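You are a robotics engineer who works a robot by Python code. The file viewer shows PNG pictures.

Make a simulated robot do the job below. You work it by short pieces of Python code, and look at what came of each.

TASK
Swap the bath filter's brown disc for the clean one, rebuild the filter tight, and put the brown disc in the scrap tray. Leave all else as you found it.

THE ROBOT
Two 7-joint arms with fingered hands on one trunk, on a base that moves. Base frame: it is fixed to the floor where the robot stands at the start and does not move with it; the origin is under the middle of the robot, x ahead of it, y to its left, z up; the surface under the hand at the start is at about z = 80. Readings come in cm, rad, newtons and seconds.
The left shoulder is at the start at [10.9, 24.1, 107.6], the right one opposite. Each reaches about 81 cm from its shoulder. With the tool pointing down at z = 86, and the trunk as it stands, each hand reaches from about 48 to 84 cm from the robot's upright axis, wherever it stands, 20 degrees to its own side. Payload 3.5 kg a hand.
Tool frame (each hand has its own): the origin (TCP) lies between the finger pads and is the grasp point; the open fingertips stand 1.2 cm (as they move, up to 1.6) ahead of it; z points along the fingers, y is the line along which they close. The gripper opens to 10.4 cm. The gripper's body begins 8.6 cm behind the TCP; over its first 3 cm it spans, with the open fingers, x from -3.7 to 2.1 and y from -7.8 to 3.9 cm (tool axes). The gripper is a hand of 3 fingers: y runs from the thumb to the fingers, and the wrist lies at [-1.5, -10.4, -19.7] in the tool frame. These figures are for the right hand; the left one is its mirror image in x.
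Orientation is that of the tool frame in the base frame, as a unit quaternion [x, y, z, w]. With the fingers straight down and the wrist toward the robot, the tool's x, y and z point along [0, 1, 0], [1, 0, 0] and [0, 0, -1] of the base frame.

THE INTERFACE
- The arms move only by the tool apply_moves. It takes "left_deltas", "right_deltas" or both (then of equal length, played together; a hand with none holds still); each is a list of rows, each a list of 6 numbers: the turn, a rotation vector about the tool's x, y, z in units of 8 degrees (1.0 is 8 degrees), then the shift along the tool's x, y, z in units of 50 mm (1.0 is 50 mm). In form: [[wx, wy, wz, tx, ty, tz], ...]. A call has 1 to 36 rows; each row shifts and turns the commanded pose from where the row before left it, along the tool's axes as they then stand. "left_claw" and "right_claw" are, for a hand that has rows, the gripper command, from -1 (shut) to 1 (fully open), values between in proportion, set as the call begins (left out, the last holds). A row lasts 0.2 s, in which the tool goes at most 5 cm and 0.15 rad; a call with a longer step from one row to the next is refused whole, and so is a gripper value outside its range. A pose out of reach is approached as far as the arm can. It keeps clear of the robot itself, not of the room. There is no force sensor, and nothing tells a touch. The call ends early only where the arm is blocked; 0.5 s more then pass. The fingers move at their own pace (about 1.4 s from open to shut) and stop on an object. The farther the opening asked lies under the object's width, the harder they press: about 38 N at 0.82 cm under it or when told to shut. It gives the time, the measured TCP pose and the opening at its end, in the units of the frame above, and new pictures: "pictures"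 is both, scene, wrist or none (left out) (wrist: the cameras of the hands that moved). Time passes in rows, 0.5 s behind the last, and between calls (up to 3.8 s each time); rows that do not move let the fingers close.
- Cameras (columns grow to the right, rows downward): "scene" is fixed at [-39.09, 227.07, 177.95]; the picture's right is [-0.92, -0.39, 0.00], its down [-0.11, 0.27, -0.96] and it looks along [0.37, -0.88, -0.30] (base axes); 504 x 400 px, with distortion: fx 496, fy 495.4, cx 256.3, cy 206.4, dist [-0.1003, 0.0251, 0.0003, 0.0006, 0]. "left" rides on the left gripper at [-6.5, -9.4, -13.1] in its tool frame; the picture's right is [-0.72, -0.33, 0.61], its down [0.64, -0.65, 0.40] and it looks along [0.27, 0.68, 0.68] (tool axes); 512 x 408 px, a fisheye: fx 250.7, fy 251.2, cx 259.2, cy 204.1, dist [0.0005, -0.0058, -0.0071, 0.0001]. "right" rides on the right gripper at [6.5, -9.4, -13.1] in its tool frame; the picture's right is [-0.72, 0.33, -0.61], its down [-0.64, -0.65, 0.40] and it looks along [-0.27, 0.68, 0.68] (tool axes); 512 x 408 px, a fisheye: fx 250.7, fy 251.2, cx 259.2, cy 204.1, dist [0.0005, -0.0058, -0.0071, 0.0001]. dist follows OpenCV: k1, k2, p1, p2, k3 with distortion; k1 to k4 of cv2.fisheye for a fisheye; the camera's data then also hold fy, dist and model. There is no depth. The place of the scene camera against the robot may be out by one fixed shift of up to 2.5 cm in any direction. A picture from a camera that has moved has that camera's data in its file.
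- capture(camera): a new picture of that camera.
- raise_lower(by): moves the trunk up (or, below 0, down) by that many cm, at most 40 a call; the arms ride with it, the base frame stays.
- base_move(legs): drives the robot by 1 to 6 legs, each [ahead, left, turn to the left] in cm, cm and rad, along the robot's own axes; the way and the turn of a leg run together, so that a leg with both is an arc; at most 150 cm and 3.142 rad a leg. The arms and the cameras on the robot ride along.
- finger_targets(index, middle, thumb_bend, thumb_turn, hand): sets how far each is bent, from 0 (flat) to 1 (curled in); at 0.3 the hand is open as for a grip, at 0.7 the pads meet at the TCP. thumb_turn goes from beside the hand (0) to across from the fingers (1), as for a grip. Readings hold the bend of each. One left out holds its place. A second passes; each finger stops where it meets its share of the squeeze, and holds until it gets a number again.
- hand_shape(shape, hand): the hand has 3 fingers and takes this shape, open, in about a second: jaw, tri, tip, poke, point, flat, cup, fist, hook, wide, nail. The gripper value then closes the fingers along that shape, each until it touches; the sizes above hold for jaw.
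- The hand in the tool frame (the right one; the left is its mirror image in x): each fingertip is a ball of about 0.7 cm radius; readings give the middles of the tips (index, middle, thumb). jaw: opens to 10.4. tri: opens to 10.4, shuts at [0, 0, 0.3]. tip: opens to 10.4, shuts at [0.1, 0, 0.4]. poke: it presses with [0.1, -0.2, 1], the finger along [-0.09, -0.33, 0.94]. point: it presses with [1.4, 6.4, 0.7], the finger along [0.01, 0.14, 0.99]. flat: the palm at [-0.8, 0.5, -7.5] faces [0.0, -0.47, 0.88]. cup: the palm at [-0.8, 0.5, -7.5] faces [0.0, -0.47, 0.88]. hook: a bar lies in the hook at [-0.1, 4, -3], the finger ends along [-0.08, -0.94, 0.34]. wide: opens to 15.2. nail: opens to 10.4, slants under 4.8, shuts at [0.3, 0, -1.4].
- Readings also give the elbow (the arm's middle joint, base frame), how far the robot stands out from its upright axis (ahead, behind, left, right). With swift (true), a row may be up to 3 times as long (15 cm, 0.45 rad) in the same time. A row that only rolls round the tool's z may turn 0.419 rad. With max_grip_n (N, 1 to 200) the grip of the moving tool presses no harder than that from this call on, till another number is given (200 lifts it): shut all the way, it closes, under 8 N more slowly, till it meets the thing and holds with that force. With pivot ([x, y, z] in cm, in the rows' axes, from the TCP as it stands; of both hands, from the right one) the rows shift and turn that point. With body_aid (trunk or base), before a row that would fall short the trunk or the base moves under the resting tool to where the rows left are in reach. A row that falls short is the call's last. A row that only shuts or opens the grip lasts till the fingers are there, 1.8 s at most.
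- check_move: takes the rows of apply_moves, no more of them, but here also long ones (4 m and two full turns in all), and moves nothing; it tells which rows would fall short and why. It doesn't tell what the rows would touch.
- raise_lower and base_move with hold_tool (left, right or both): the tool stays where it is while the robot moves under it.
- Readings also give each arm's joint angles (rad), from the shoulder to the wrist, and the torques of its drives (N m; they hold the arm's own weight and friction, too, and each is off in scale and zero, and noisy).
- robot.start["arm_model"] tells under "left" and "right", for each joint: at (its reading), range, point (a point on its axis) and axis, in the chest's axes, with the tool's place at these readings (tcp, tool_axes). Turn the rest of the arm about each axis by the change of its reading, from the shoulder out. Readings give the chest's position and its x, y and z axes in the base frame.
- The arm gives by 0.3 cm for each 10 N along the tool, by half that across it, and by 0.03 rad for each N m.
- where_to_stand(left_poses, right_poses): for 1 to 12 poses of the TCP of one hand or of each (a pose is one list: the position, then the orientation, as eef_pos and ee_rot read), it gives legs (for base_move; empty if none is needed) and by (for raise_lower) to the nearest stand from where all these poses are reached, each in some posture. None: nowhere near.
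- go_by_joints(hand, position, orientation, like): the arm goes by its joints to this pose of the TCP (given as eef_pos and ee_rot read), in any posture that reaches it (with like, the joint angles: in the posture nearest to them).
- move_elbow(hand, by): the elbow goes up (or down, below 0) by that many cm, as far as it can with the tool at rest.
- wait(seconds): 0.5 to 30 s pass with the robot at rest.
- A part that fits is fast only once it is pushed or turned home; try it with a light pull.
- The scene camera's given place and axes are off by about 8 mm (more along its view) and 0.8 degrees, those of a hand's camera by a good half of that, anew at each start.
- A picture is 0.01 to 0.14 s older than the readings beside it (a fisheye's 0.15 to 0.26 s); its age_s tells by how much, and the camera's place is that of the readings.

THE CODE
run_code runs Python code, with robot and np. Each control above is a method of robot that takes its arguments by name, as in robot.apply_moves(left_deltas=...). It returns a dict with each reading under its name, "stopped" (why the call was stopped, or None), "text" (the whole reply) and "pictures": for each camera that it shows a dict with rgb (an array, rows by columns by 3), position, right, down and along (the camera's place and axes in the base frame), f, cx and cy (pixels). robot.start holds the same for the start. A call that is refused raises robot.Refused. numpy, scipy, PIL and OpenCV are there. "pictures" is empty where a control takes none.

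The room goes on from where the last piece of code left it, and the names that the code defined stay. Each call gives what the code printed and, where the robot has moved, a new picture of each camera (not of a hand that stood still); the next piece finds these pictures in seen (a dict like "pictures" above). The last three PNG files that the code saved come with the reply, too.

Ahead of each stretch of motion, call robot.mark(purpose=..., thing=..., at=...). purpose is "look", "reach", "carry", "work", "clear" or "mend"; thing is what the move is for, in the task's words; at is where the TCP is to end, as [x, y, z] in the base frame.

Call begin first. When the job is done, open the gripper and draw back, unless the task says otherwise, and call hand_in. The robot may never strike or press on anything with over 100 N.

Request:
begin()

```text
The code runs in /workdir/runs/start0.
clock: 0.0
left_eef_pos: [53.28, 19.7, 116.17]
left_ee_rot: [0.707, 0.707, 0.0, 0.0]
left_width: 10.35
left_shape: jaw
left_bend: [0.3, 0.3, 0.3, 0.97]
left_fingertips: [[-0.54, 5.81, 0.32], [1.1, 5.94, 0.37], [-0.04, -5.88, 0.25]]
left_joint angles: [2.096, 0.62, -0.927, 1.696, 1.299, -2.011, 0.916]
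left_joint torques: [10.59, -1.43, 4.44, -1.83, -0.45, 0.53, 0.07]
left_elbow: [35.22, 39.84, 116.46]
right_eef_pos: [51.13, -25.26, 116.76]
right_ee_rot: [0.707, 0.707, 0.0, 0.0]
right_width: 10.35
right_shape: jaw
right_bend: [0.3, 0.3, 0.3, 0.97]
right_fingertips: [[0.62, 5.81, 0.28], [-1.11, 5.89, 0.41], [-0.01, -5.91, 0.19]]
right_joint angles: [2.121, 0.785, -0.909, 1.749, -1.758, 2.009, -2.302]
right_joint torques: [12.23, -1.41, 4.08, -1.26, -0.58, -0.45, 0.19]
right_elbow: [32.06, -43.91, 115.86]
trunk travel left (down, up): [-17.5, 57.9]
robot x, y, heading: [0.17, 0.12, 0.005]
stands out: [60.8, 24.0, 47.4, 51.5]
chest position: [9.14, 0.02, 108.1]
chest axes: [[0.9685, 0.0, -0.2489], [0.0, 1.0, 0.0], [0.2489, 0.0, 0.9685]]
at 0 s; pictures: scene, right, left
```

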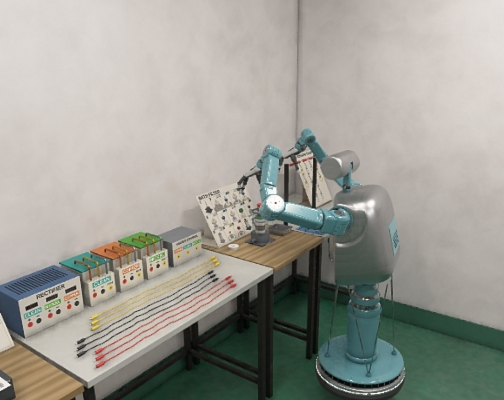

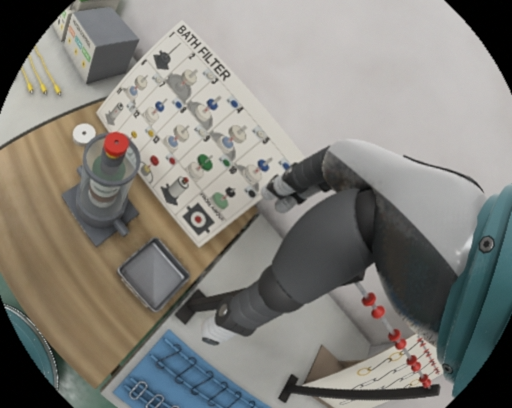

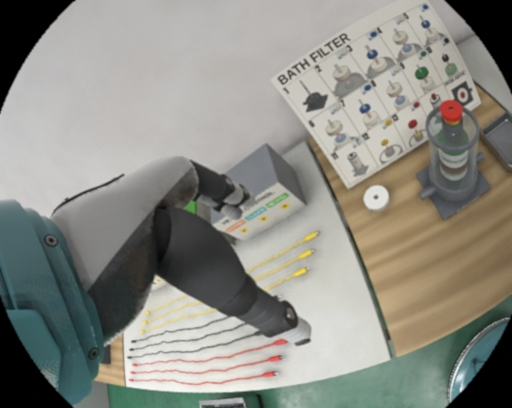

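```python
import numpy as np, cv2
from PIL import Image
print(robot.start.keys())
P=robot.start['pictures']
for k,v in P.items():
    print(k,{a:b for a,b in v.items() if a!='rgb'})
def crop(p,x0,y0,x1,y1,s,name):
    im=Image.fromarray(p['rgb']).crop((x0,y0,x1,y1)).resize(((x1-x0)*s,(y1-y0)*s),Image.LANCZOS); im.save(name)
crop(P['right'],40,10,310,320,4,'a.png')
crop(P['left'],260,0,512,240,4,'b.png')
crop(P['scene'],180,130,350,290,6,'c.png')
print(robot.start['arm_model'])
```

```text
dict_keys(['stopped', 'text', 'clock', 'left_eef_pos', 'left_ee_rot', 'left_width', 'left_shape', 'left_bend', 'left_fingertips', 'left_joint angles', 'left_joint torques', 'left_elbow', 'right_eef_pos', 'right_ee_rot', 'right_width', 'right_shape', 'right_bend', 'right_fingertips', 'right_joint angles', 'right_joint torques', 'right_elbow', 'trunk travel left (down, up)', 'robot x, y, heading', 'stands out', 'chest position', 'chest axes', 'pictures', 'arm_model'])
scene {'position': array([-39.09, 227.07, 177.95]), 'right': array([-0.9227, -0.3855,  0.    ]), 'down': array([-0.1139,  0.2725, -0.9554]), 'along': array([ 0.3683, -0.8815, -0.2953]), 'f': 496.0, 'cx': 256.3, 'cy': 206.4, 'fy': 495.4, 'dist': array([-0.1003,  0.0251,  0.0003,  0.0006,  0.    ]), 'model': 'radial', 'age_s': 0.127}
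right {'position': array([ 41.7 , -18.59, 129.84]), 'right': array([ 0.3261, -0.7194,  0.6133]), 'down': array([-0.6526, -0.6406, -0.4046]), 'along': array([ 0.6839, -0.2682, -0.6784]), 'f': 250.7, 'cx': 259.2, 'cy': 204.1, 'fy': 251.2, 'dist': array([ 0.0005, -0.0058, -0.0071,  0.0001]), 'model': 'fisheye', 'age_s': 0.19}
left {'position': array([ 43.95,  13.14, 129.38]), 'right': array([-0.3277, -0.7179, -0.6141]), 'down': array([-0.6523,  0.6421, -0.4028]), 'along': array([ 0.6835,  0.2686, -0.6787]), 'f': 250.7, 'cx': 259.2, 'cy': 204.1, 'fy': 251.2, 'dist': array([ 0.0005, -0.0058, -0.0071,  0.0001]), 'model': 'fisheye', 'age_s': 0.232}
{'left': {'at': [2.09684, 0.61977, -0.92642, 1.69646, 1.29783, -2.0101, 0.917], 'range': [[-1.15192, 2.96706], [-0.40143, 2.56563], [-2.56563, 2.56563], [0.03491, 2.51327], [-2.86234, 2.86234], [-2.00713, 2.00713], [-3.00197, 3.00197]], 'point': [[2.0, 17.35, 0.0], [2.0, 24.05, 0.0], [8.37, 29.31, 3.7], [23.52, 39.7, 14.49], [25.66, 34.72, 22.12], [25.87, 21.12, 35.29], [30.17, 21.12, 31.86]], 'axis': [[0.0, -1.0, 0.0], [-0.5022, 0.0, 0.8648], [-0.704, -0.5808, -0.4088], [0.7032, -0.489, -0.5162], [-0.011, 0.7185, -0.6955], [-0.4951, -0.6082, -0.6205], [-0.7816, 0.0, 0.6238]], 'slides': [False, False, False, False, False, False, False], 'tcp': [40.89, 19.61, 18.78], 'tool_axes': [[0.0, 1.0, 0.0], [0.9685, 0.0, 0.2488], [0.2488, 0.0, -0.9685]]}, 'right': {'at': [2.12058, 0.78557, -0.90914, 1.74882, -1.75772, 2.0087, -2.30191], 'range': [[-1.15192, 2.96706], [-0.40143, 2.56563], [-2.56563, 2.56563], [0.03491, 2.51327], [-2.86234, 2.86234], [-2.00713, 2.00713], [-3.00197, 3.00197]], 'point': [[2.0, -17.35, 0.0], [2.0, -24.05, 0.0], [7.45, -30.45, 3.34], [20.62, -43.78, 13.48], [22.81, -39.49, 21.51], [23.68, -26.73, 35.47], [27.97, -26.73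, 32.04]], 'axis': [[0.0, -1.0, 0.0], [0.5226, 0.0, -0.8526], [0.6027, -0.7073, 0.3694], [-0.7828, -0.4343, 0.4456], [0.0456, 0.6742, 0.7371], [-0.4643, 0.6677, -0.5819], [0.7817, 0.0, -0.6237]], 'slides': [False, False, False, False, False, False, False], 'tcp': [38.7, -25.22, 18.96], 'tool_axes': [[-0.0001, 1.0, -0.0001], [0.9685, 0.0001, 0.2489], [0.2489, 0.0, -0.9685]]}}
at 0 s; pictures: a.png, b.png, c.png
```

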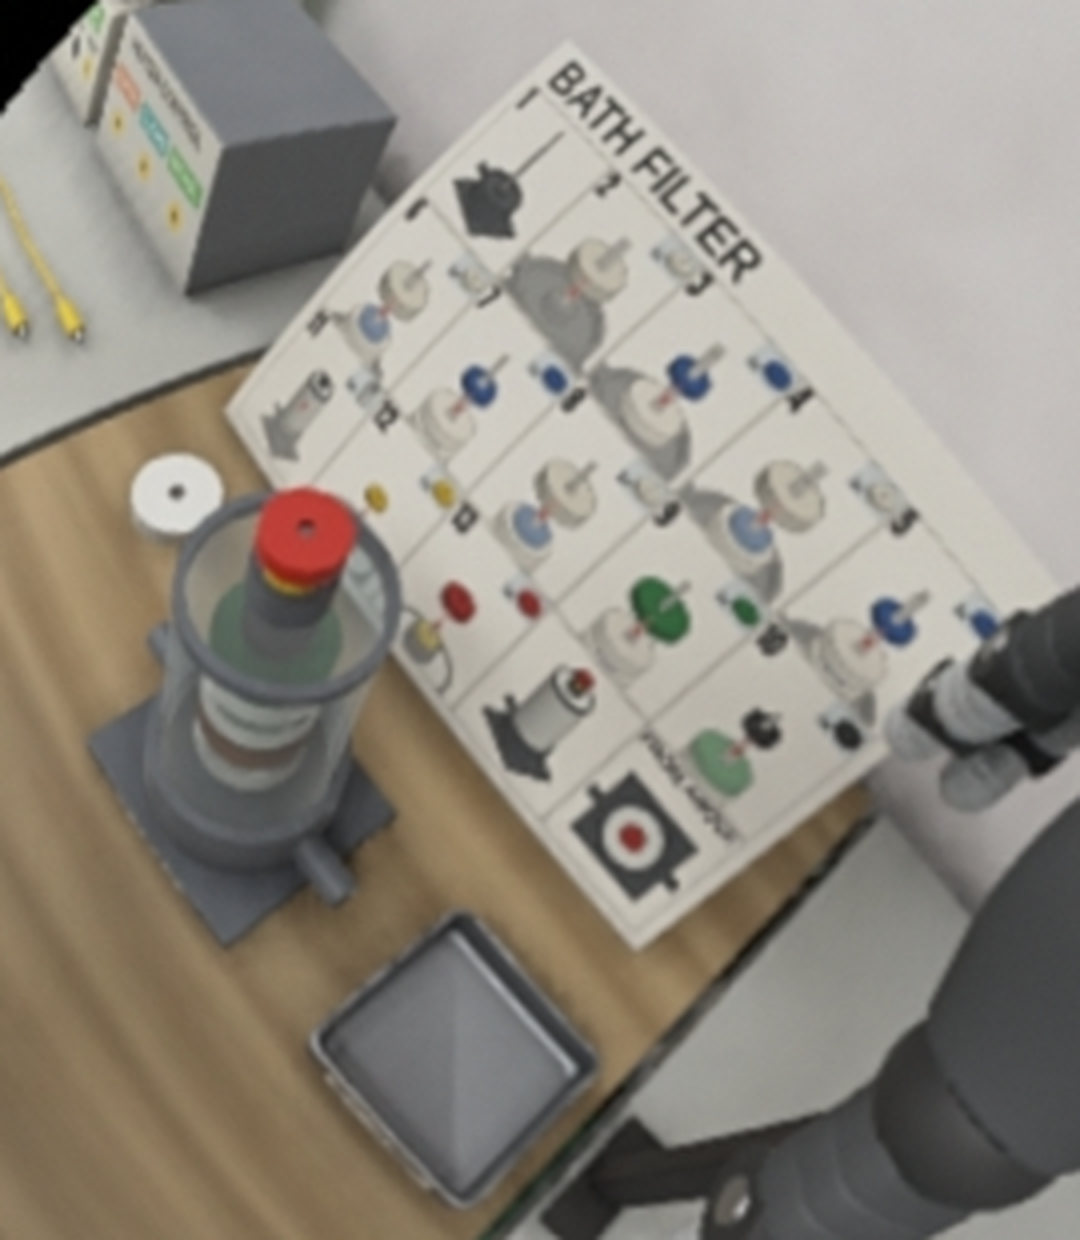

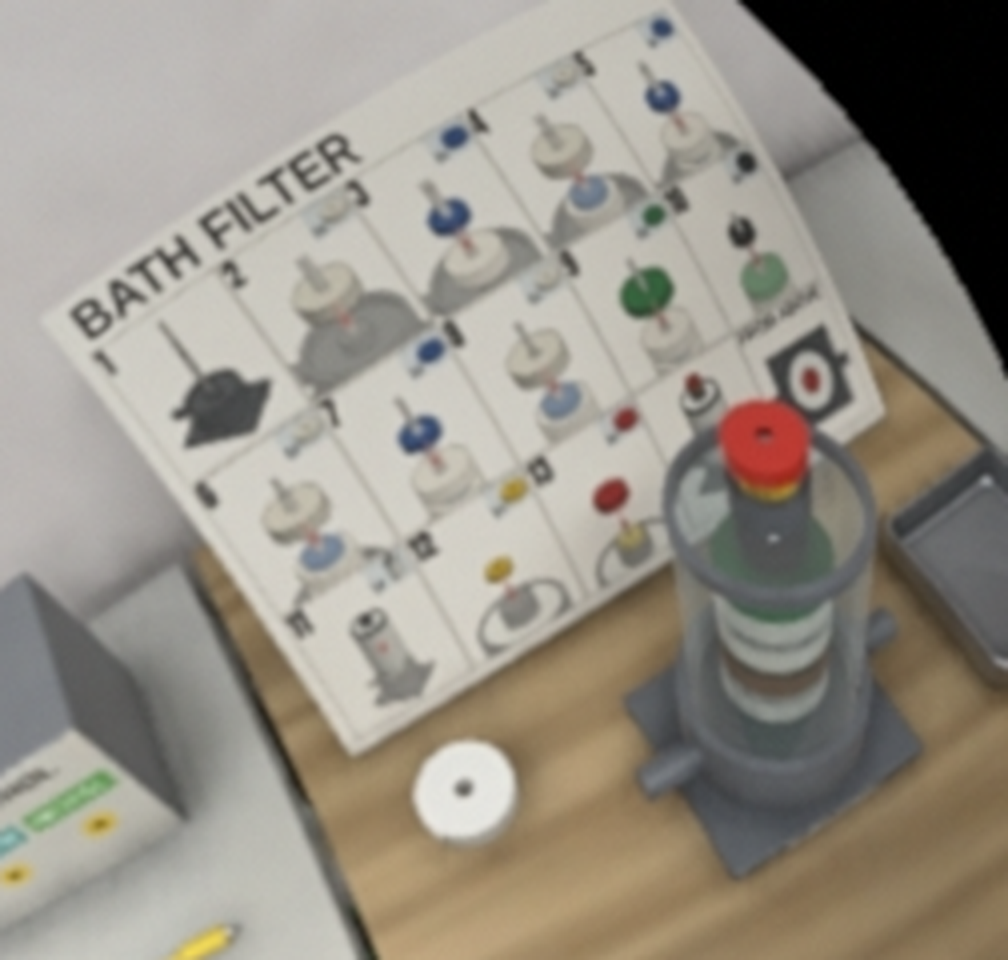

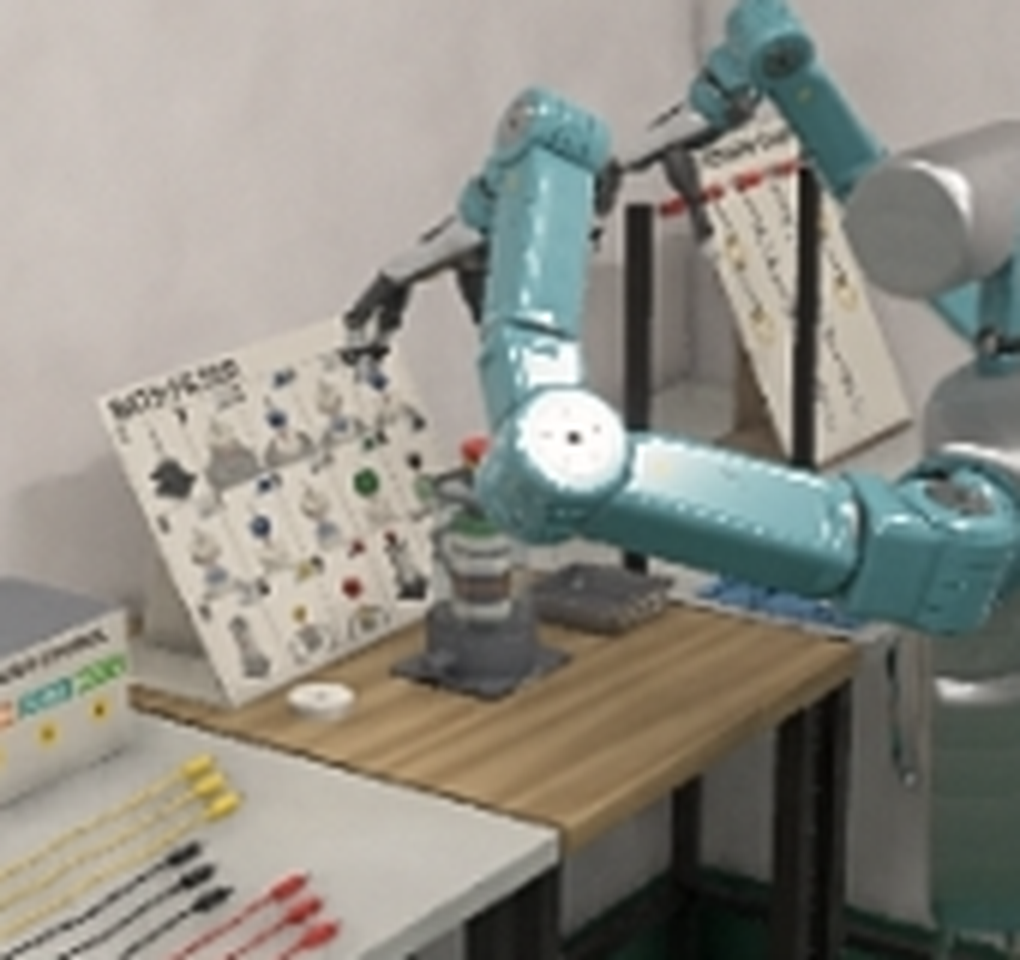

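```python
from scipy.spatial.transform import Rotation as Rot
def ray(p,u,v):
    x=(u-p['cx'])/p['f']; y=(v-p['cy'])/p['fy']
    K=np.array([[p['f'],0,p['cx']],[0,p['fy'],p['cy']],[0,0,1.]])
    if p['model']=='fisheye':
        td=np.hypot(x,y); t=td; k=p['dist']
        for _ in range(20):
            t=td/(1+k[0]*t**2+k[1]*t**4+k[2]*t**6+k[3]*t**8)
        s=np.sin(t)/max(td,1e-9); d=np.array([x*s,y*s,np.cos(t)])
    else:
        q=cv2.undistortPoints(np.array([[[u,v]]],float),K,np.array(p['dist']))[0,0]; d=np.array([q[0],q[1],1.])
    w=d[0]*p['right']+d[1]*p['down']+d[2]*p['along']
    return w/np.linalg.norm(w)
def proj(p,X):
    X=np.asarray(X,float); D=X-p['position']
    x=D@p['right']; y=D@p['down']; z=D@p['along']; k=p['dist']
    if p['model']=='fisheye':
        r=np.hypot(x,y); t=np.arctan2(r,z); td=t*(1+k[0]*t**2+k[1]*t**4+k[2]*t**6+k[3]*t**8)
        s=td/np.maximum(r,1e-9); a=x*s; b=y*s
    else:
        x=x/z;y=y/z;r2=x*x+y*y; c=1+k[0]*r2+k[1]*r2*r2+k[4]*r2**3
        a=x*c+2*k[2]*x*y+k[3]*(r2+2*x*x); b=y*c+k[2]*(r2+2*y*y)+2*k[3]*x*y
    return np.stack([p['cx']+p['f']*a,p['cy']+p['fy']*b],-1)
def tri(obs):
    A=np.zeros((3,3));b=np.zeros(3)
    for p,u,v in obs:
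        d=ray(p,u,v);M=np.eye(3)-np.outer(d,d);A+=M;b+=M@p['position']
    X=np.linalg.solve(A,b)
    return X,[np.round(proj(p,X)-[u,v],1) for p,u,v in obs]
def onz(p,u,v,z):
    d=ray(p,u,v);return p['position']+d*(z-p['position'][2])/d[2]
def plane_view(p,o,ex,ey,w,h,ppc):
    xs=(np.arange(int(w*ppc))+.5)/ppc; ys=(np.arange(int(h*ppc))+.5)/ppc
    X=np.array(o)[None,None]+xs[None,:,None]*np.array(ex)+ys[:,None,None]*np.array(ey)
    uv=proj(p,X).astype(np.float32)
    return cv2.remap(p['rgb'],uv[...,0],uv[...,1],cv2.INTER_CUBIC)
def look(p,T,half,n=900):
    # virtual upright pinhole view centred on T; half = half width in cm at T
    T=np.array(T,float);a=T-p['position'];a/=np.linalg.norm(a);r=np.cross(a,[0,0,1.]);r/=np.linalg.norm(r);d=np.cross(a,r)
    return plane_view(p,T-half*r-half*d,r,d,2*half,2*half,n/(2*half))
R_=lambda x,y:(P['right'],40+x/4-.5,10+y/4-.5)
L_=lambda x,y:(P['left'],260+x/4-.5,y/4-.5)
S_=lambda x,y:(P['scene'],180+x/6-.5,130+y/6-.5)
pts={'nut':[R_(306,527),L_(765,433)],'clean':[R_(176,492),L_(464,789)],
'posterTL':[R_(570,38),L_(40,315)],'posterBL':[R_(224,410),L_(355,757)],'posterBR':[R_(637,950),L_(886,412)],
'base_near_left':[R_(88,745),L_(738,876)],'base_near_right':[R_(226,946),L_(921,747)],
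'tray far left':[R_(460,912),L_(886,520)]}
for k,o in pts.items(): print(k,*tri(o))
print(tri(pts['clean']+[S_(322,693)]))
print(tri(pts['posterTL']+[S_(97,397)]))
print(tri(pts['posterBL']+[S_(234,708)]))
TL=tri(pts['posterTL'])[0];BL=tri(pts['posterBL'])[0];BR=tri(pts['posterBR'])[0]
ex=(BR-BL);W=np.linalg.norm(ex);ex/=W;ey=BL-TL;H=np.linalg.norm(ey);ey/=H
print(W,H,ex,ey)
Image.fromarray(plane_view(P['right'],TL,ex,ey,W,H,32)).save('a.png')
Image.fromarray(plane_view(P['left'],TL,ex,ey,W,H,32)).save('b.png')
N=tri(pts['nut'])[0]
Image.fromarray(np.hstack([look(P[c],N-[0,0,11],15,700) for c in ['left','right','scene']])).save('c.png')
```

```text
nut [ 60.97998534  -7.14783148 101.65131412] [array([ 0.4, -0.4]), array([0.4, 0.5])]
clean [69.92232735  7.77405171 82.19342735] [array([ 0.5, -0.6]), array([0.5, 0.7])]
posterTL [ 91.05204964   7.83446181 107.20332755] [array([-0.3,  0.3]), array([-0.3, -0.3])]
posterBL [76.5478347  11.02774767 81.67905323] [array([ 0.2, -0.2]), array([0.2, 0.2])]
posterBR [ 68.49409644 -29.63757163  80.67591221] [array([ 0.4, -0.6]), array([0.4, 0.6])]
base_near_left [56.60784114  0.0954523  80.76461065] [array([ 0.9, -1. ]), array([0.9, 1.2])]
base_near_right [ 54.1101548  -12.17213841  80.58128955] [array([ 0.9, -1.1]), array([0.8, 1.2])]
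tray far left [ 62.74669485 -20.36521014  83.13184658] [array([ 1.2, -1.6]), array([1.2, 1.5])]
(array([68.36299271,  7.32259658, 82.41611663]), [array([-3.1,  3.6]), array([6.3, 3.7]), array([-4.2, -2.3])])
(array([ 88.51219233,   7.36119264, 107.46790219]), [array([-5.1,  1.5]), array([5.4, 0.3]), array([-1.9, -2.6])])
(array([75.16502377, 10.67205091, 81.46277737]), [array([-3.2,  3.9]), array([5. , 3.5]), array([-3.9, -2.9])])
41.46730261234226 29.530626572579827 [-0.19421901 -0.98065986 -0.02419113] [-0.49115839  0.10813471 -0.8643323 ]
at 0 s; pictures: a.png, b.png
```

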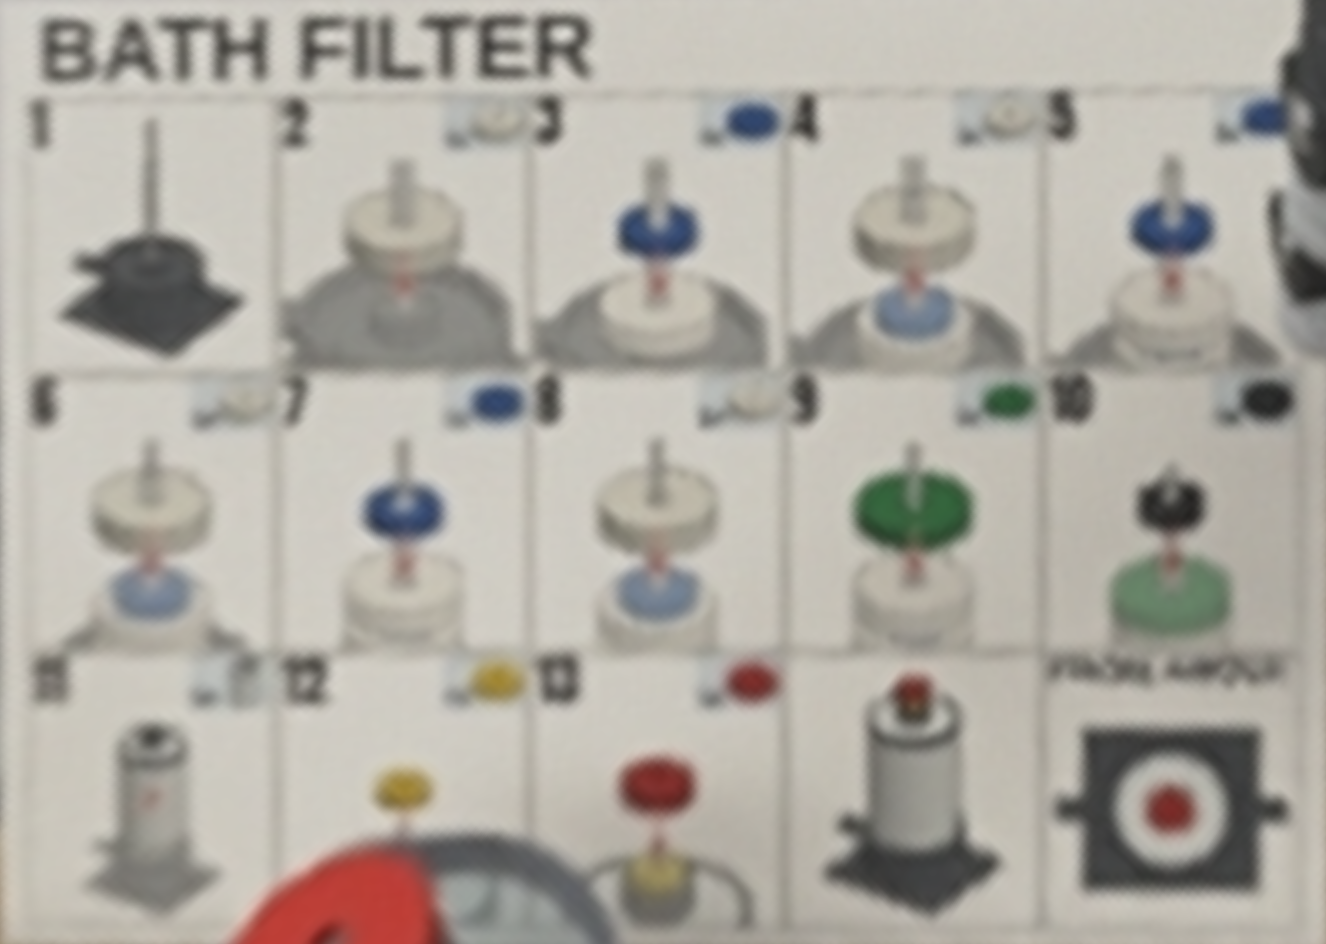

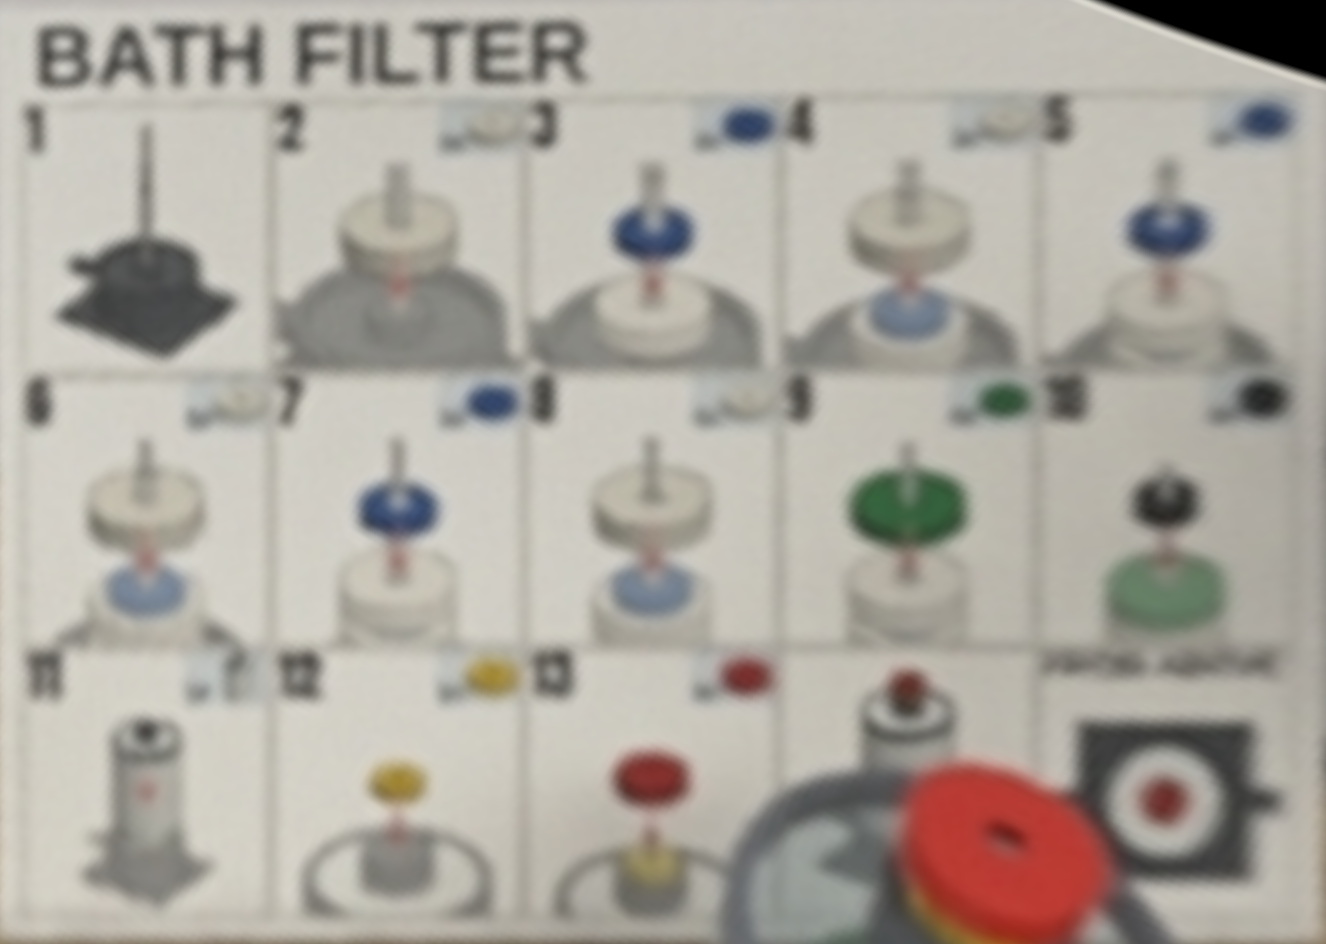

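```python
Image.fromarray(np.hstack([look(P[c],N-[0,0,10],13,600) for c in ['left','right']])).save('d.png')
Image.fromarray(look(P['scene'],N-[1.5,0.5,11],14,800)).save('e.png')
# top view of the table
Image.fromarray(np.hstack([plane_view(P[c],[95,25,80.3],[0,-1,0],[-1,0,0],70,65,10) for c in ['left','right']])).save('f.png')
```

```text
at 0 s; pictures: d.png, e.png, f.png
```

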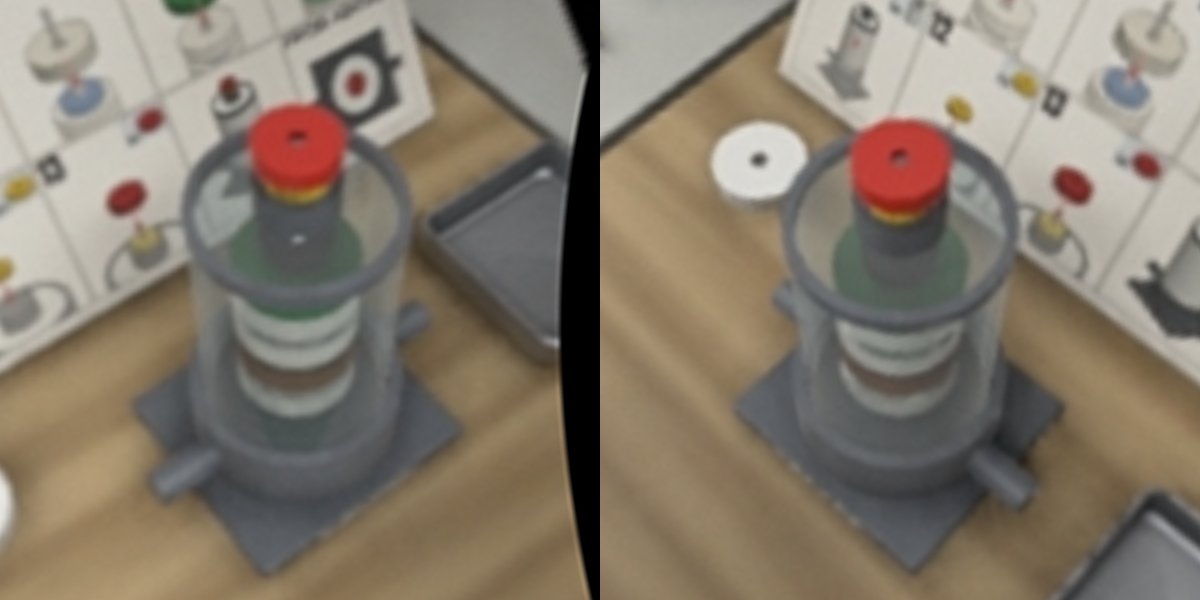

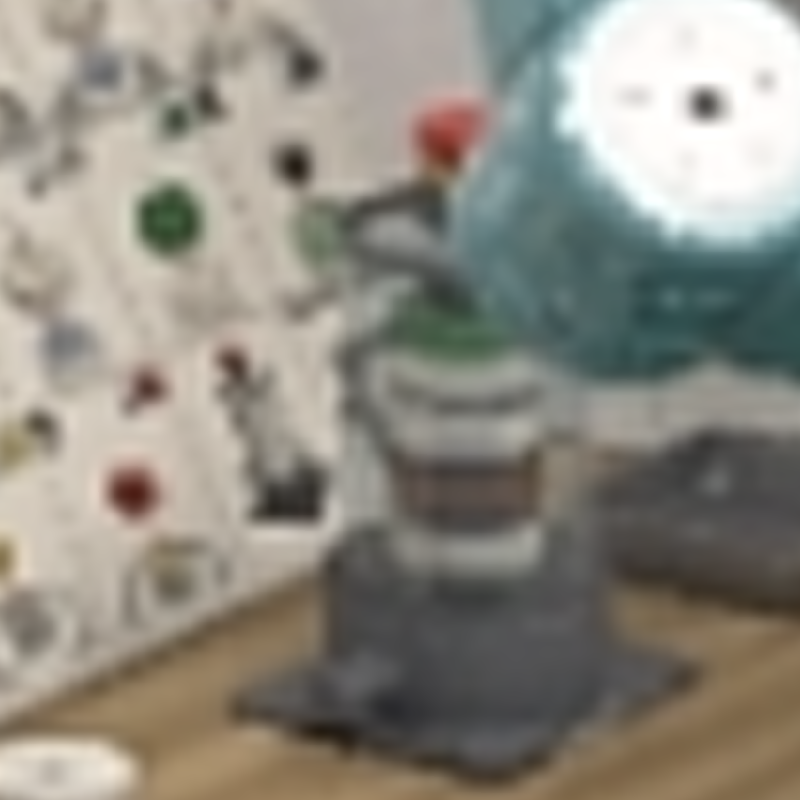

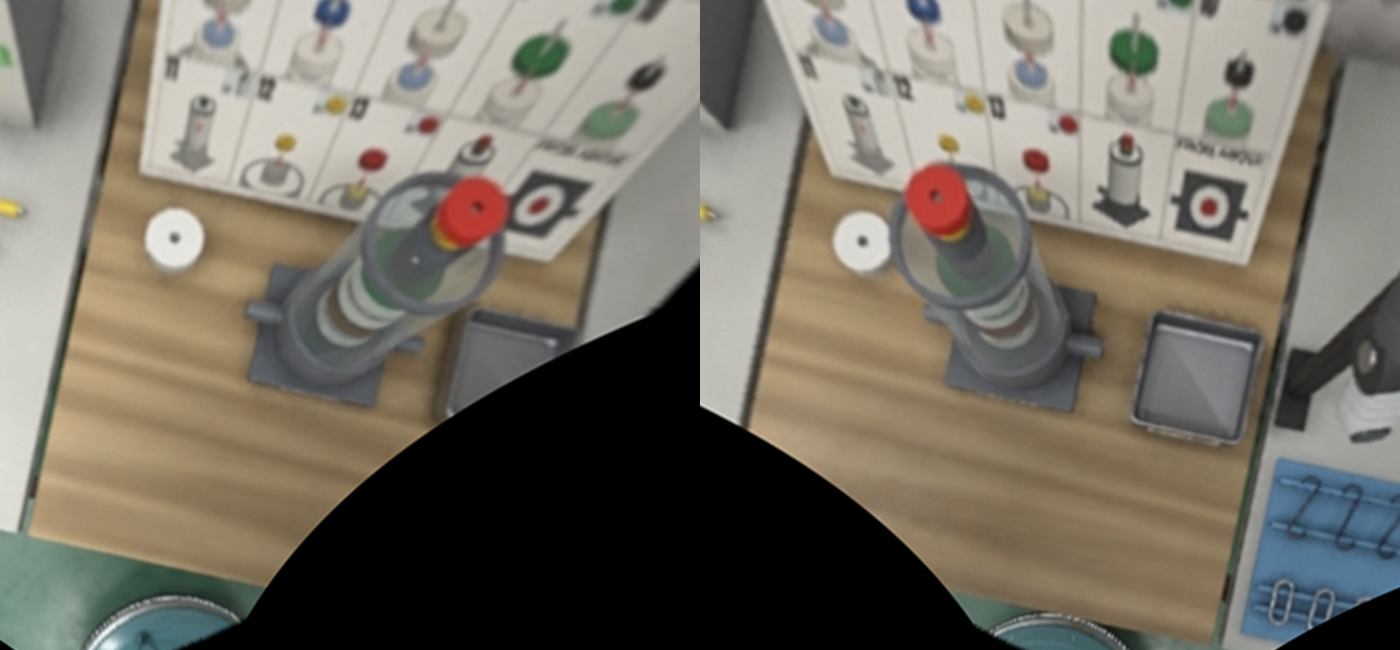

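```python
from scipy.optimize import least_squares
AM=robot.start['arm_model']; st=dict(robot.start)
def fk(h,q,cp,cA,full=False):
    m=AM[h]; R=np.eye(3); t=np.zeros(3); pts=[]
    for i in range(7):
        a=np.array(m['axis'][i]);a=a/np.linalg.norm(a);p=np.array(m['point'][i])
        pts.append(R@p+t)
        Ri=Rot.from_rotvec(a*(q[i]-m['at'][i])).as_matrix()
        t=R@(p-Ri@p)+t; R=R@Ri
    pos=R@np.array(m['tcp'])+t; Rt=R@np.array(m['tool_axes']).T
    C=np.array(cA).T
    if full: return cp+C@pos,C@Rt,[cp+C@x for x in pts]
    return cp+C@pos,C@Rt
cp=np.array(st['chest position']);cA=np.array(st['chest axes'])
print(fk('right',st['right_joint angles'],cp,cA,True))
R0=np.array([[0,1,0],[1,0,0],[0,0,-1.]]).T
def ori(yaw,tilt=0,h='right'):
    # tilt: the hand leans away so that the vertical passes on the index (camera) side
    s=1 if h=='right' else -1
    return Rot.from_euler('z',yaw,degrees=True).as_matrix()@R0@Rot.from_euler('y',s*tilt,degrees=True).as_matrix()
print(ori(0,25).T@[0,0,1],ori(0,25,'left').T@[0,0,1])
def ik(h,pos,R,cp,cA,q0):
    rg=np.array(AM[h]['range']);q0=np.clip(q0,rg[:,0]+1e-3,rg[:,1]-1e-3)
    def f(q):
        p,Rt=fk(h,q,cp,cA);return np.r_[p-pos,30*Rot.from_matrix(Rt@R.T).as_rotvec(),0.03*(q-q0)]
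    s=least_squares(f,q0,bounds=(rg[:,0],rg[:,1]),max_nfev=60);return s.x,np.linalg.norm(s.fun[:6])
import time
t0=time.time()
for dx in [0,-10]:
  for dz in [0,15,30]:
    c=cp+[dx,0,dz];out=[]
    q00,e=ik('right',np.array([61,-7,101.]),ori(30),c,cA,np.array(st['right_joint angles']))
    for sg in [1,-1]:
        q=q00;y=30
        while abs(y)<300:
            q2,e=ik('right',np.array([61,-7,101.]),ori(y+sg*15),c,cA,q)
            if e>0.1 or np.abs(q2-q).max()>0.8:break
            q=q2;y+=sg*15
        out.append((y,np.round(q,1)))
    print(dx,dz,np.round(q00,1),out)
print(time.time()-t0)
```

```text
(array([ 51.33397394, -25.18254929, 116.85005873]), array([[-5.48813255e-04,  9.99943154e-01,  5.85838092e-04],
       [ 9.99999704e-01,  5.27399929e-04, -4.85568664e-04],
       [-5.57850215e-04,  5.85581994e-04, -9.99943170e-01]]), [array([ 11.077 , -17.33  , 107.6022]), array([ 11.077 , -24.03  , 107.6022]), array([ 17.1893469 , -30.4263555 , 109.48412427]), array([ 32.47258725, -43.74710722, 116.03560531]), array([ 36.58500282, -39.4529099 , 123.26921386]), array([ 40.88553232, -26.68743069, 136.57308672]), array([ 44.18924127, -26.68815084, 132.18528535])])
[ 0.42261826  0.         -0.90630779] [-0.42261826  0.         -0.90630779]
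0 0 [ 1.8  0.5 -1.1  1.6 -1.9  1.5 -2.6] [(45, array([ 1.9,  0.5, -1.2,  1.5, -1.7,  1.3, -2.9])), (-90, array([ 2.3, -0.3, -2.1,  0.6, -1.3,  2. , -1. ]))]
0 15 [ 1.6  0.5 -1.3  1.7 -2.1  1.2 -2.5] [(45, array([ 1.8,  0.6, -1.7,  1.6, -1.8,  0.9, -2.8])), (-105, array([ 1.8, -0.3, -1.8,  0.3, -1.8,  2. , -0.7]))]
0 30 [ 1.4  0.5 -1.5  1.5 -2.4  0.9 -2.5] [(45, array([ 1.5,  0.5, -1.7,  1.4, -2. ,  0.7, -2.8])), (-90, array([ 1.4, -0.4, -1.1,  0.3, -2.7,  1.8, -0.9]))]
-10 0 [ 1.9  0.2 -1.3  0.9 -1.8  1.3 -3. ] [(30, array([ 1.9,  0.2, -1.3,  0.9, -1.8,  1.3, -3. ])), (-45, array([ 2.1, -0.2, -1.5,  0.4, -2.2,  1.7, -1.8]))]
-10 15 [ 1.6  0.3 -1.3  1.1 -2.   1.1 -2.9] [(30, array([ 1.6,  0.3, -1.3,  1.1, -2. ,  1.1, -2.9])), (-45, array([ 1.7, -0.1, -1.4,  0.7, -2.4,  1.6, -1.6]))]
-10 30 [ 1.4  0.2 -1.4  0.8 -2.   0.7 -3. ] [(30, array([ 1.4,  0.2, -1.4,  0.8, -2. ,  0.7, -3. ])), (-30, array([ 1.5, -0.1, -1.4,  0.6, -2.6,  1.2, -1.7]))]
9.486006259918213
at 0 s; pictures: none, as the robot has not moved
```

```python
def pose(h,s=None):
    s=s or st
    return np.array(s[h+'_eef_pos'],float),Rot.from_quat(s[h+'_ee_rot']).as_matrix()
def row(p0,R0_,p1,R1):
    return list(Rot.from_matrix(R0_.T@R1).as_rotvec()/np.radians(8))+list(R0_.T@(p1-p0)/5)
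def chk(h,poses,start=None):
    p,R=start or pose(h);rows=[]
    for p1,R1 in poses:
        p1=np.array(p1,float);rows.append(row(p,R,p1,R1));p,R=p1,R1
    return robot.check_move(**{h+'_deltas':rows})
r=chk('right',[([61,-7,108],ori(0))]+[([61,-7,101],ori(y)) for y in range(0,200,15)]);print(r['text'])
r=chk('right',[([61,-7,108],ori(0))]+[([61,-7,101],ori(y)) for y in range(0,-120,-15)]);print(r['text'])
print(r.keys())
r=chk('right',[([48,-20,95],ori(0)),([48,-20,81.2],ori(0)),([48,-12,81.2],ori(20)),([48,-4,81.2],ori(30)),([50,4,81.2],ori(40))]);print(r['text'])
```

```text
right hand would fall short: row 6, 7, 8, 9, 10, 11, 12, 13, 14, 15 (row 6: joint 7 at its end (1 is at the shoulder); short by 0.0 cm and 0.209 rad; no clear posture reaches the last pose from here; it does with the base 20.0 cm ahead and 0.0 to the left; with body_aid the robot looks for a place from which the rows are in reach)
right fingertips at the last pose, as now bent (base frame): [[55.6, -9.0, 100.8], [55.0, -7.4, 100.7], [66.7, -5.4, 100.9]]
right hand would fall short: row 9 (row 9: joint 2, 3, 6 at its end (1 is at the shoulder); short by 0.2 cm and 0.157 rad; no clear posture reaches the last pose from here; it does with the base 10.0 cm ahead and 0.0 to the left; it does with the tool turned by [0.506, -0.14, 0.0] rad about the base axes; with body_aid the robot looks for a place from which the rows are in reach)
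right fingertips at the last pose, as now bent (base frame): [[60.1, -12.7, 100.8], [58.4, -12.4, 100.7], [62.6, -1.3, 100.9]]
dict_keys(['stopped', 'text', 'right hand would fall short', 'right fingertips at the last pose, as now bent (base frame)', 'pictures'])
every row is in reach
right fingertips at the last pose, as now bent (base frame): [[54.1, 8.2, 81.0], [55.3, 7.0, 80.9], [45.5, 0.3, 81.1]]
at 0 s; pictures: scene
```

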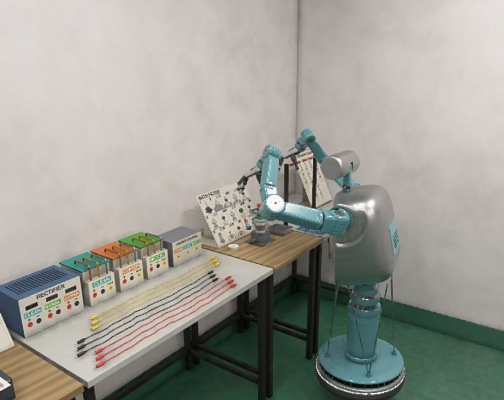

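```python
def rng(h,pos,c,qs,y0=0,tilt=0,step=10):
    out=[]
    q00,e=ik(h,np.array(pos,float),ori(y0,tilt,h),c,cA,np.array(qs))
    if e>0.1: return 'fail'
    for sg in [1,-1]:
        q=q00;y=y0
        while abs(y)<300:
            q2,e=ik(h,np.array(pos,float),ori(y+sg*step,tilt,h),c,cA,q)
            if e>0.1 or np.abs(q2-q).max()>0.8:break
            q=q2;y+=sg*step
        out.append((y,np.round(q,1).tolist()))
    return out
qf=np.array(st['right_joint angles']);qf[4]+=np.pi;qf[5]*=-1;qf[6]+=np.pi
for d in [(0,0,0),(0,0,15),(5,0,15),(5,-12,15)]:
    print('L',d,rng('left',[61,-7,101],cp+d,st['left_joint angles'],step=15))
for d in [(0,0,0),(0,0,15),(5,0,15)]:
    print('Rf',d,rng('right',[61,-7,101],cp+d,qf,step=15))
r=chk('left',[([61,-7,108],ori(0))]+[([61,-7,101],ori(y)) for y in range(0,-200,-15)]);print(r['text'])
r=chk('left',[([61,-7,108],ori(0))]+[([61,-7,101],ori(y)) for y in range(0,120,15)]);print(r['text'])
```

```text
L (0, 0, 0) [(30, [2.0, -0.3, -1.3, 0.9, 0.9, -1.9, 1.5]), (-90, [1.9, -0.1, -0.9, 0.6, 1.6, -1.5, -0.8])]
L (0, 0, 15) [(45, [1.7, -0.4, -1.4, 0.8, 0.7, -1.8, 1.8]), (-105, [1.7, -0.2, -1.1, 0.3, 1.7, -1.5, -1.3])]
L (5, 0, 15) [(60, [1.7, -0.4, -1.5, 0.9, 0.9, -2.0, 2.2]), (-120, [1.6, -0.1, -1.1, 0.7, 1.7, -1.5, -1.3])]
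L (5, -12, 15) [(135, [2.0, -0.4, -2.6, 0.4, 2.5, -2.0, 2.9]), (-165, [1.8, -0.2, -1.6, 0.3, 2.0, -2.0, -2.3])]
Rf (0, 0, 0) [(105, [1.8, 0.2, -0.9, 0.7, 1.7, -1.8, -1.1]), (-90, [2.3, -0.3, -2.1, 0.6, 1.8, -2.0, 2.2])]
Rf (0, 0, 15) [(120, [1.7, 0.1, -1.1, 0.6, 1.8, -1.7, -1.6]), (-105, [1.8, -0.3, -1.8, 0.3, 1.4, -2.0, 2.4])]
Rf (5, 0, 15) [(165, [1.8, -0.0, -1.5, 0.5, 1.9, -2.0, -2.2]), (-135, [2.0, -0.3, -2.4, 0.6, 2.4, -1.9, 3.0])]
left hand would fall short: row 9, 10, 11, 12, 13, 14, 15 (row 9: the arm is stretched; short by 0.1 cm and 0.14 rad; no clear posture reaches the last pose from here; it does with the base 14.1 cm ahead and -14.1 to the left; with body_aid the robot looks for a place from which the rows are in reach)
left fingertips at the last pose, as now bent (base frame): [[55.5, -5.0, 100.6], [55.0, -6.6, 100.5], [66.7, -8.6, 100.7]]
left hand would fall short: row 6, 7, 8, 9 (row 6: joint 2 at its end (1 is at the shoulder); short by 0.1 cm and 0.297 rad; no clear posture reaches the last pose from here; it does with the base 14.1 cm ahead and -14.1 to the left; with body_aid the robot looks for a place from which the rows are in reach)
left fingertips at the last pose, as now bent (base frame): [[60.0, -1.3, 100.6], [58.4, -1.7, 100.5], [62.5, -12.8, 100.7]]
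at 0 s; pictures: scene
```

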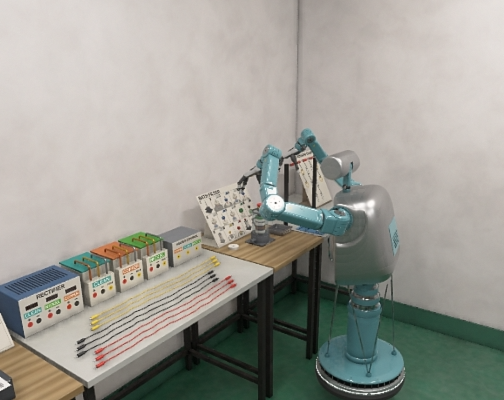

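```python
import pickle
from scipy.spatial.transform import Slerp
CMD={h:(pose(h)[0].copy(),R0.copy()) for h in ['left','right']}
LOG=[{'tag':'start','pics':P,'st':{k:v for k,v in st.items() if k not in('pictures','arm_model')}}]
def path(start,wps,v=4.0,w=0.14,ease=True):
    # rows through waypoints (pos,R); v cm per row, w rad per row; eased at both ends
    pts=[start]+[(np.array(p,float),R) for p,R in wps]
    L=[max(np.linalg.norm(b[0]-a[0])/v,Rot.from_matrix(a[1].T@b[1]).magnitude()/w,1e-6) for a,b in zip(pts,pts[1:])]
    S=np.r_[0,np.cumsum(L)];T=S[-1]
    n=int(np.ceil(T+(1.0 if ease and T>1.5 else 0)-1e-6));n=max(n,1)
    wt=np.ones(n)
    if ease and T>1.5: wt[0]=wt[-1]=0.5
    ss=np.cumsum(wt)/wt.sum()*T;out=[]
    for s in ss:
        i=min(np.searchsorted(S,s-1e-9)-1,len(L)-1);i=max(i,0);f=min((s-S[i])/L[i],1)
        a,b=pts[i],pts[i+1]
        out.append((a[0]+f*(b[0]-a[0]),a[1]@Rot.from_rotvec(f*Rot.from_matrix(a[1].T@b[1]).as_rotvec()).as_matrix()))
    return out
def rows_of(start,ps):
    out=[];p,R=start
    for p1,R1 in ps: out.append(row(p,R,p1,R1));p,R=p1,R1
    return out
def claw(w): return float(np.clip(w/10.4*2-1,-1,1))
def play(right=None,left=None,rc=None,lc=None,pics='both',tag='',quiet=False,**kw):
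    global st,last
    n=max(len(right or []),len(left or []));a={}
    for h,ps,c in(('right',right,rc),('left',left,lc)):
        if ps:
            ps=list(ps)+[ps[-1]]*(n-len(ps));a[h+'_deltas']=rows_of(CMD[h],ps)
            if c is not None:a[h+'_claw']=c
    if pics: a['pictures']=pics
    r=robot.apply_moves(**a,**kw);last=r
    st={k:v for k,v in r.items() if k!='pictures'}
    for h,ps in(('right',right),('left',left)):
        if ps:
            CMD[h]=(np.array(ps[-1][0],float),ps[-1][1].copy());p,R=pose(h)
            if not quiet: print(tag,h,'n',n,'pos',p,'err',np.round(p-CMD[h][0],2),'rot',np.round(np.degrees(Rot.from_matrix(R@CMD[h][1].T).as_rotvec()),1),'w',st[h+'_width'],st[h+'_fingertips'])
    if r['stopped']:print('STOPPED',r['stopped'])
    LOG.append({'tag':tag,'pics':r['pictures'],'st':st,'cmd':dict(CMD)})
    return r
robot.mark(purpose='reach',thing='red nut of the bath filter',at=[61,-7.1,108])
ps=path(CMD['right'],[([57,-15,111],ori(-25))])
r=play(right=ps,rc=claw(7),tag='appr1')
print(r['text'])
```

```text
appr1 right n 5 pos [ 57.12 -14.73 111.06] err [0.12 0.27 0.06] rot [-0.1  0.1 -0.2] w 7.1 [[0.63, 4.23, 0.37], [-1.03, 4.21, 0.38], [0.05, -4.18, 0.2]]
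clock: 1.6
left_eef_pos: [53.31, 19.69, 116.14]
left_ee_rot: [0.707, 0.707, 0.0, 0.0]
left_width: 10.35
left_shape: jaw
left_bend: [0.3, 0.3, 0.3, 0.97]
left_fingertips: [[-0.54, 5.81, 0.32], [1.1, 5.94, 0.37], [-0.04, -5.88, 0.25]]
left_joint angles: [2.1, 0.62, -0.925, 1.695, 1.299, -2.012, 0.916]
left_joint torques: [11.16, -1.98, 4.14, -2.15, -0.43, 0.49, 0.08]
left_elbow: [35.43, 39.6, 116.31]
right_eef_pos: [57.12, -14.73, 111.06]
right_ee_rot: [0.844, 0.536, -0.001, 0.0]
right_width: 7.1
right_shape: jaw
right_bend: [0.43, 0.43, 0.42, 0.99]
right_fingertips: [[0.63, 4.23, 0.37], [-1.03, 4.21, 0.38], [0.05, -4.18, 0.2]]
right_joint angles: [2.375, 0.48, -1.545, 1.597, -1.726, 1.81, -1.681]
right_joint torques: [14.43, 0.69, 5.48, -1.73, -0.86, -0.26, 0.16]
right_elbow: [34.89, -35.29, 122.28]
right joints allow a turn about the tool's z of: [1.222, -1.222]
trunk travel left (down, up): [-17.5, 57.9]
robot x, y, heading: [0.17, 0.12, 0.005]
stands out: [63.4, 24.0, 47.4, 41.7]
chest position: [8.96, -0.0, 107.99]
chest axes: [[0.9682, 0.0, -0.2501], [0.0001, 1.0, 0.0001], [0.2501, -0.0001, 0.9682]]
at 2 s; pictures: scene, right
```

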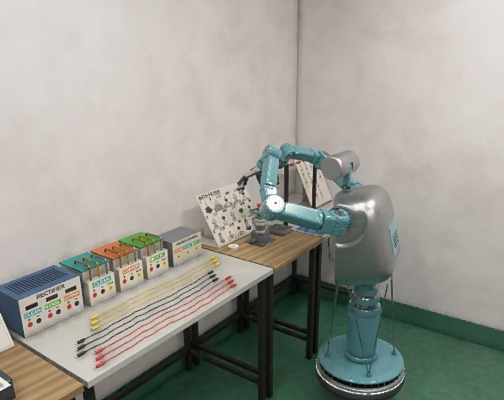

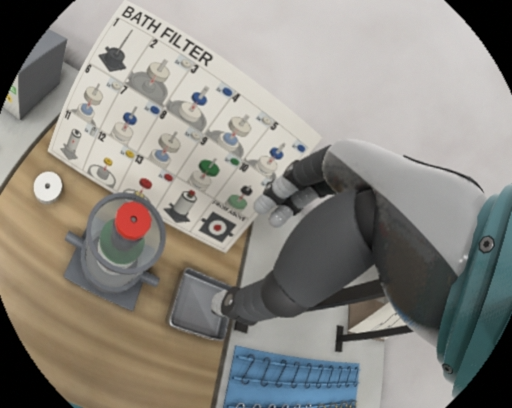

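```python
print({a:b for a,b in last['pictures']['right'].items() if a!='rgb'})
LOG[-1]['pics']['right']=seen['right']
ps=path(CMD['right'],[([60.9,-7.3,106.5],ori(-78))])
r=play(right=ps,rc=claw(6.5),tag='appr2')
print(st['right_joint angles'],st['right joints allow a turn about the tool\'s z of'])
Image.fromarray(np.hstack([look(LOG[-2]['pics']['right'],N-[0,0,8],12,700),look(r['pictures']['right'],N-[0,0,4],9,700)])).save('a.png')
```

```text
{'position': array([ 51.27,  -4.87, 124.1 ]), 'right': array([-0.0104, -0.7901,  0.6129]), 'down': array([-0.863 , -0.3025, -0.4046]), 'along': array([ 0.505 , -0.5331, -0.6788]), 'f': 250.7, 'cx': 259.2, 'cy': 204.1, 'fy': 251.2, 'dist': array([ 0.0005, -0.0058, -0.0071,  0.0001]), 'model': 'fisheye', 'age_s': 0.181}
appr2 right n 8 pos [ 60.86  -7.22 106.63] err [-0.04  0.08  0.13] rot [-0.1 -0.  -0.2] w 6.43 [[0.57, 3.94, 0.42], [-1.08, 3.97, 0.4], [-0.06, -4.02, 0.29]]
[2.347, -0.201, -1.967, 0.665, -1.461, 2.019, -1.148] [0.0, -2.094]
at 4 s; pictures: scene, right, a.png
```

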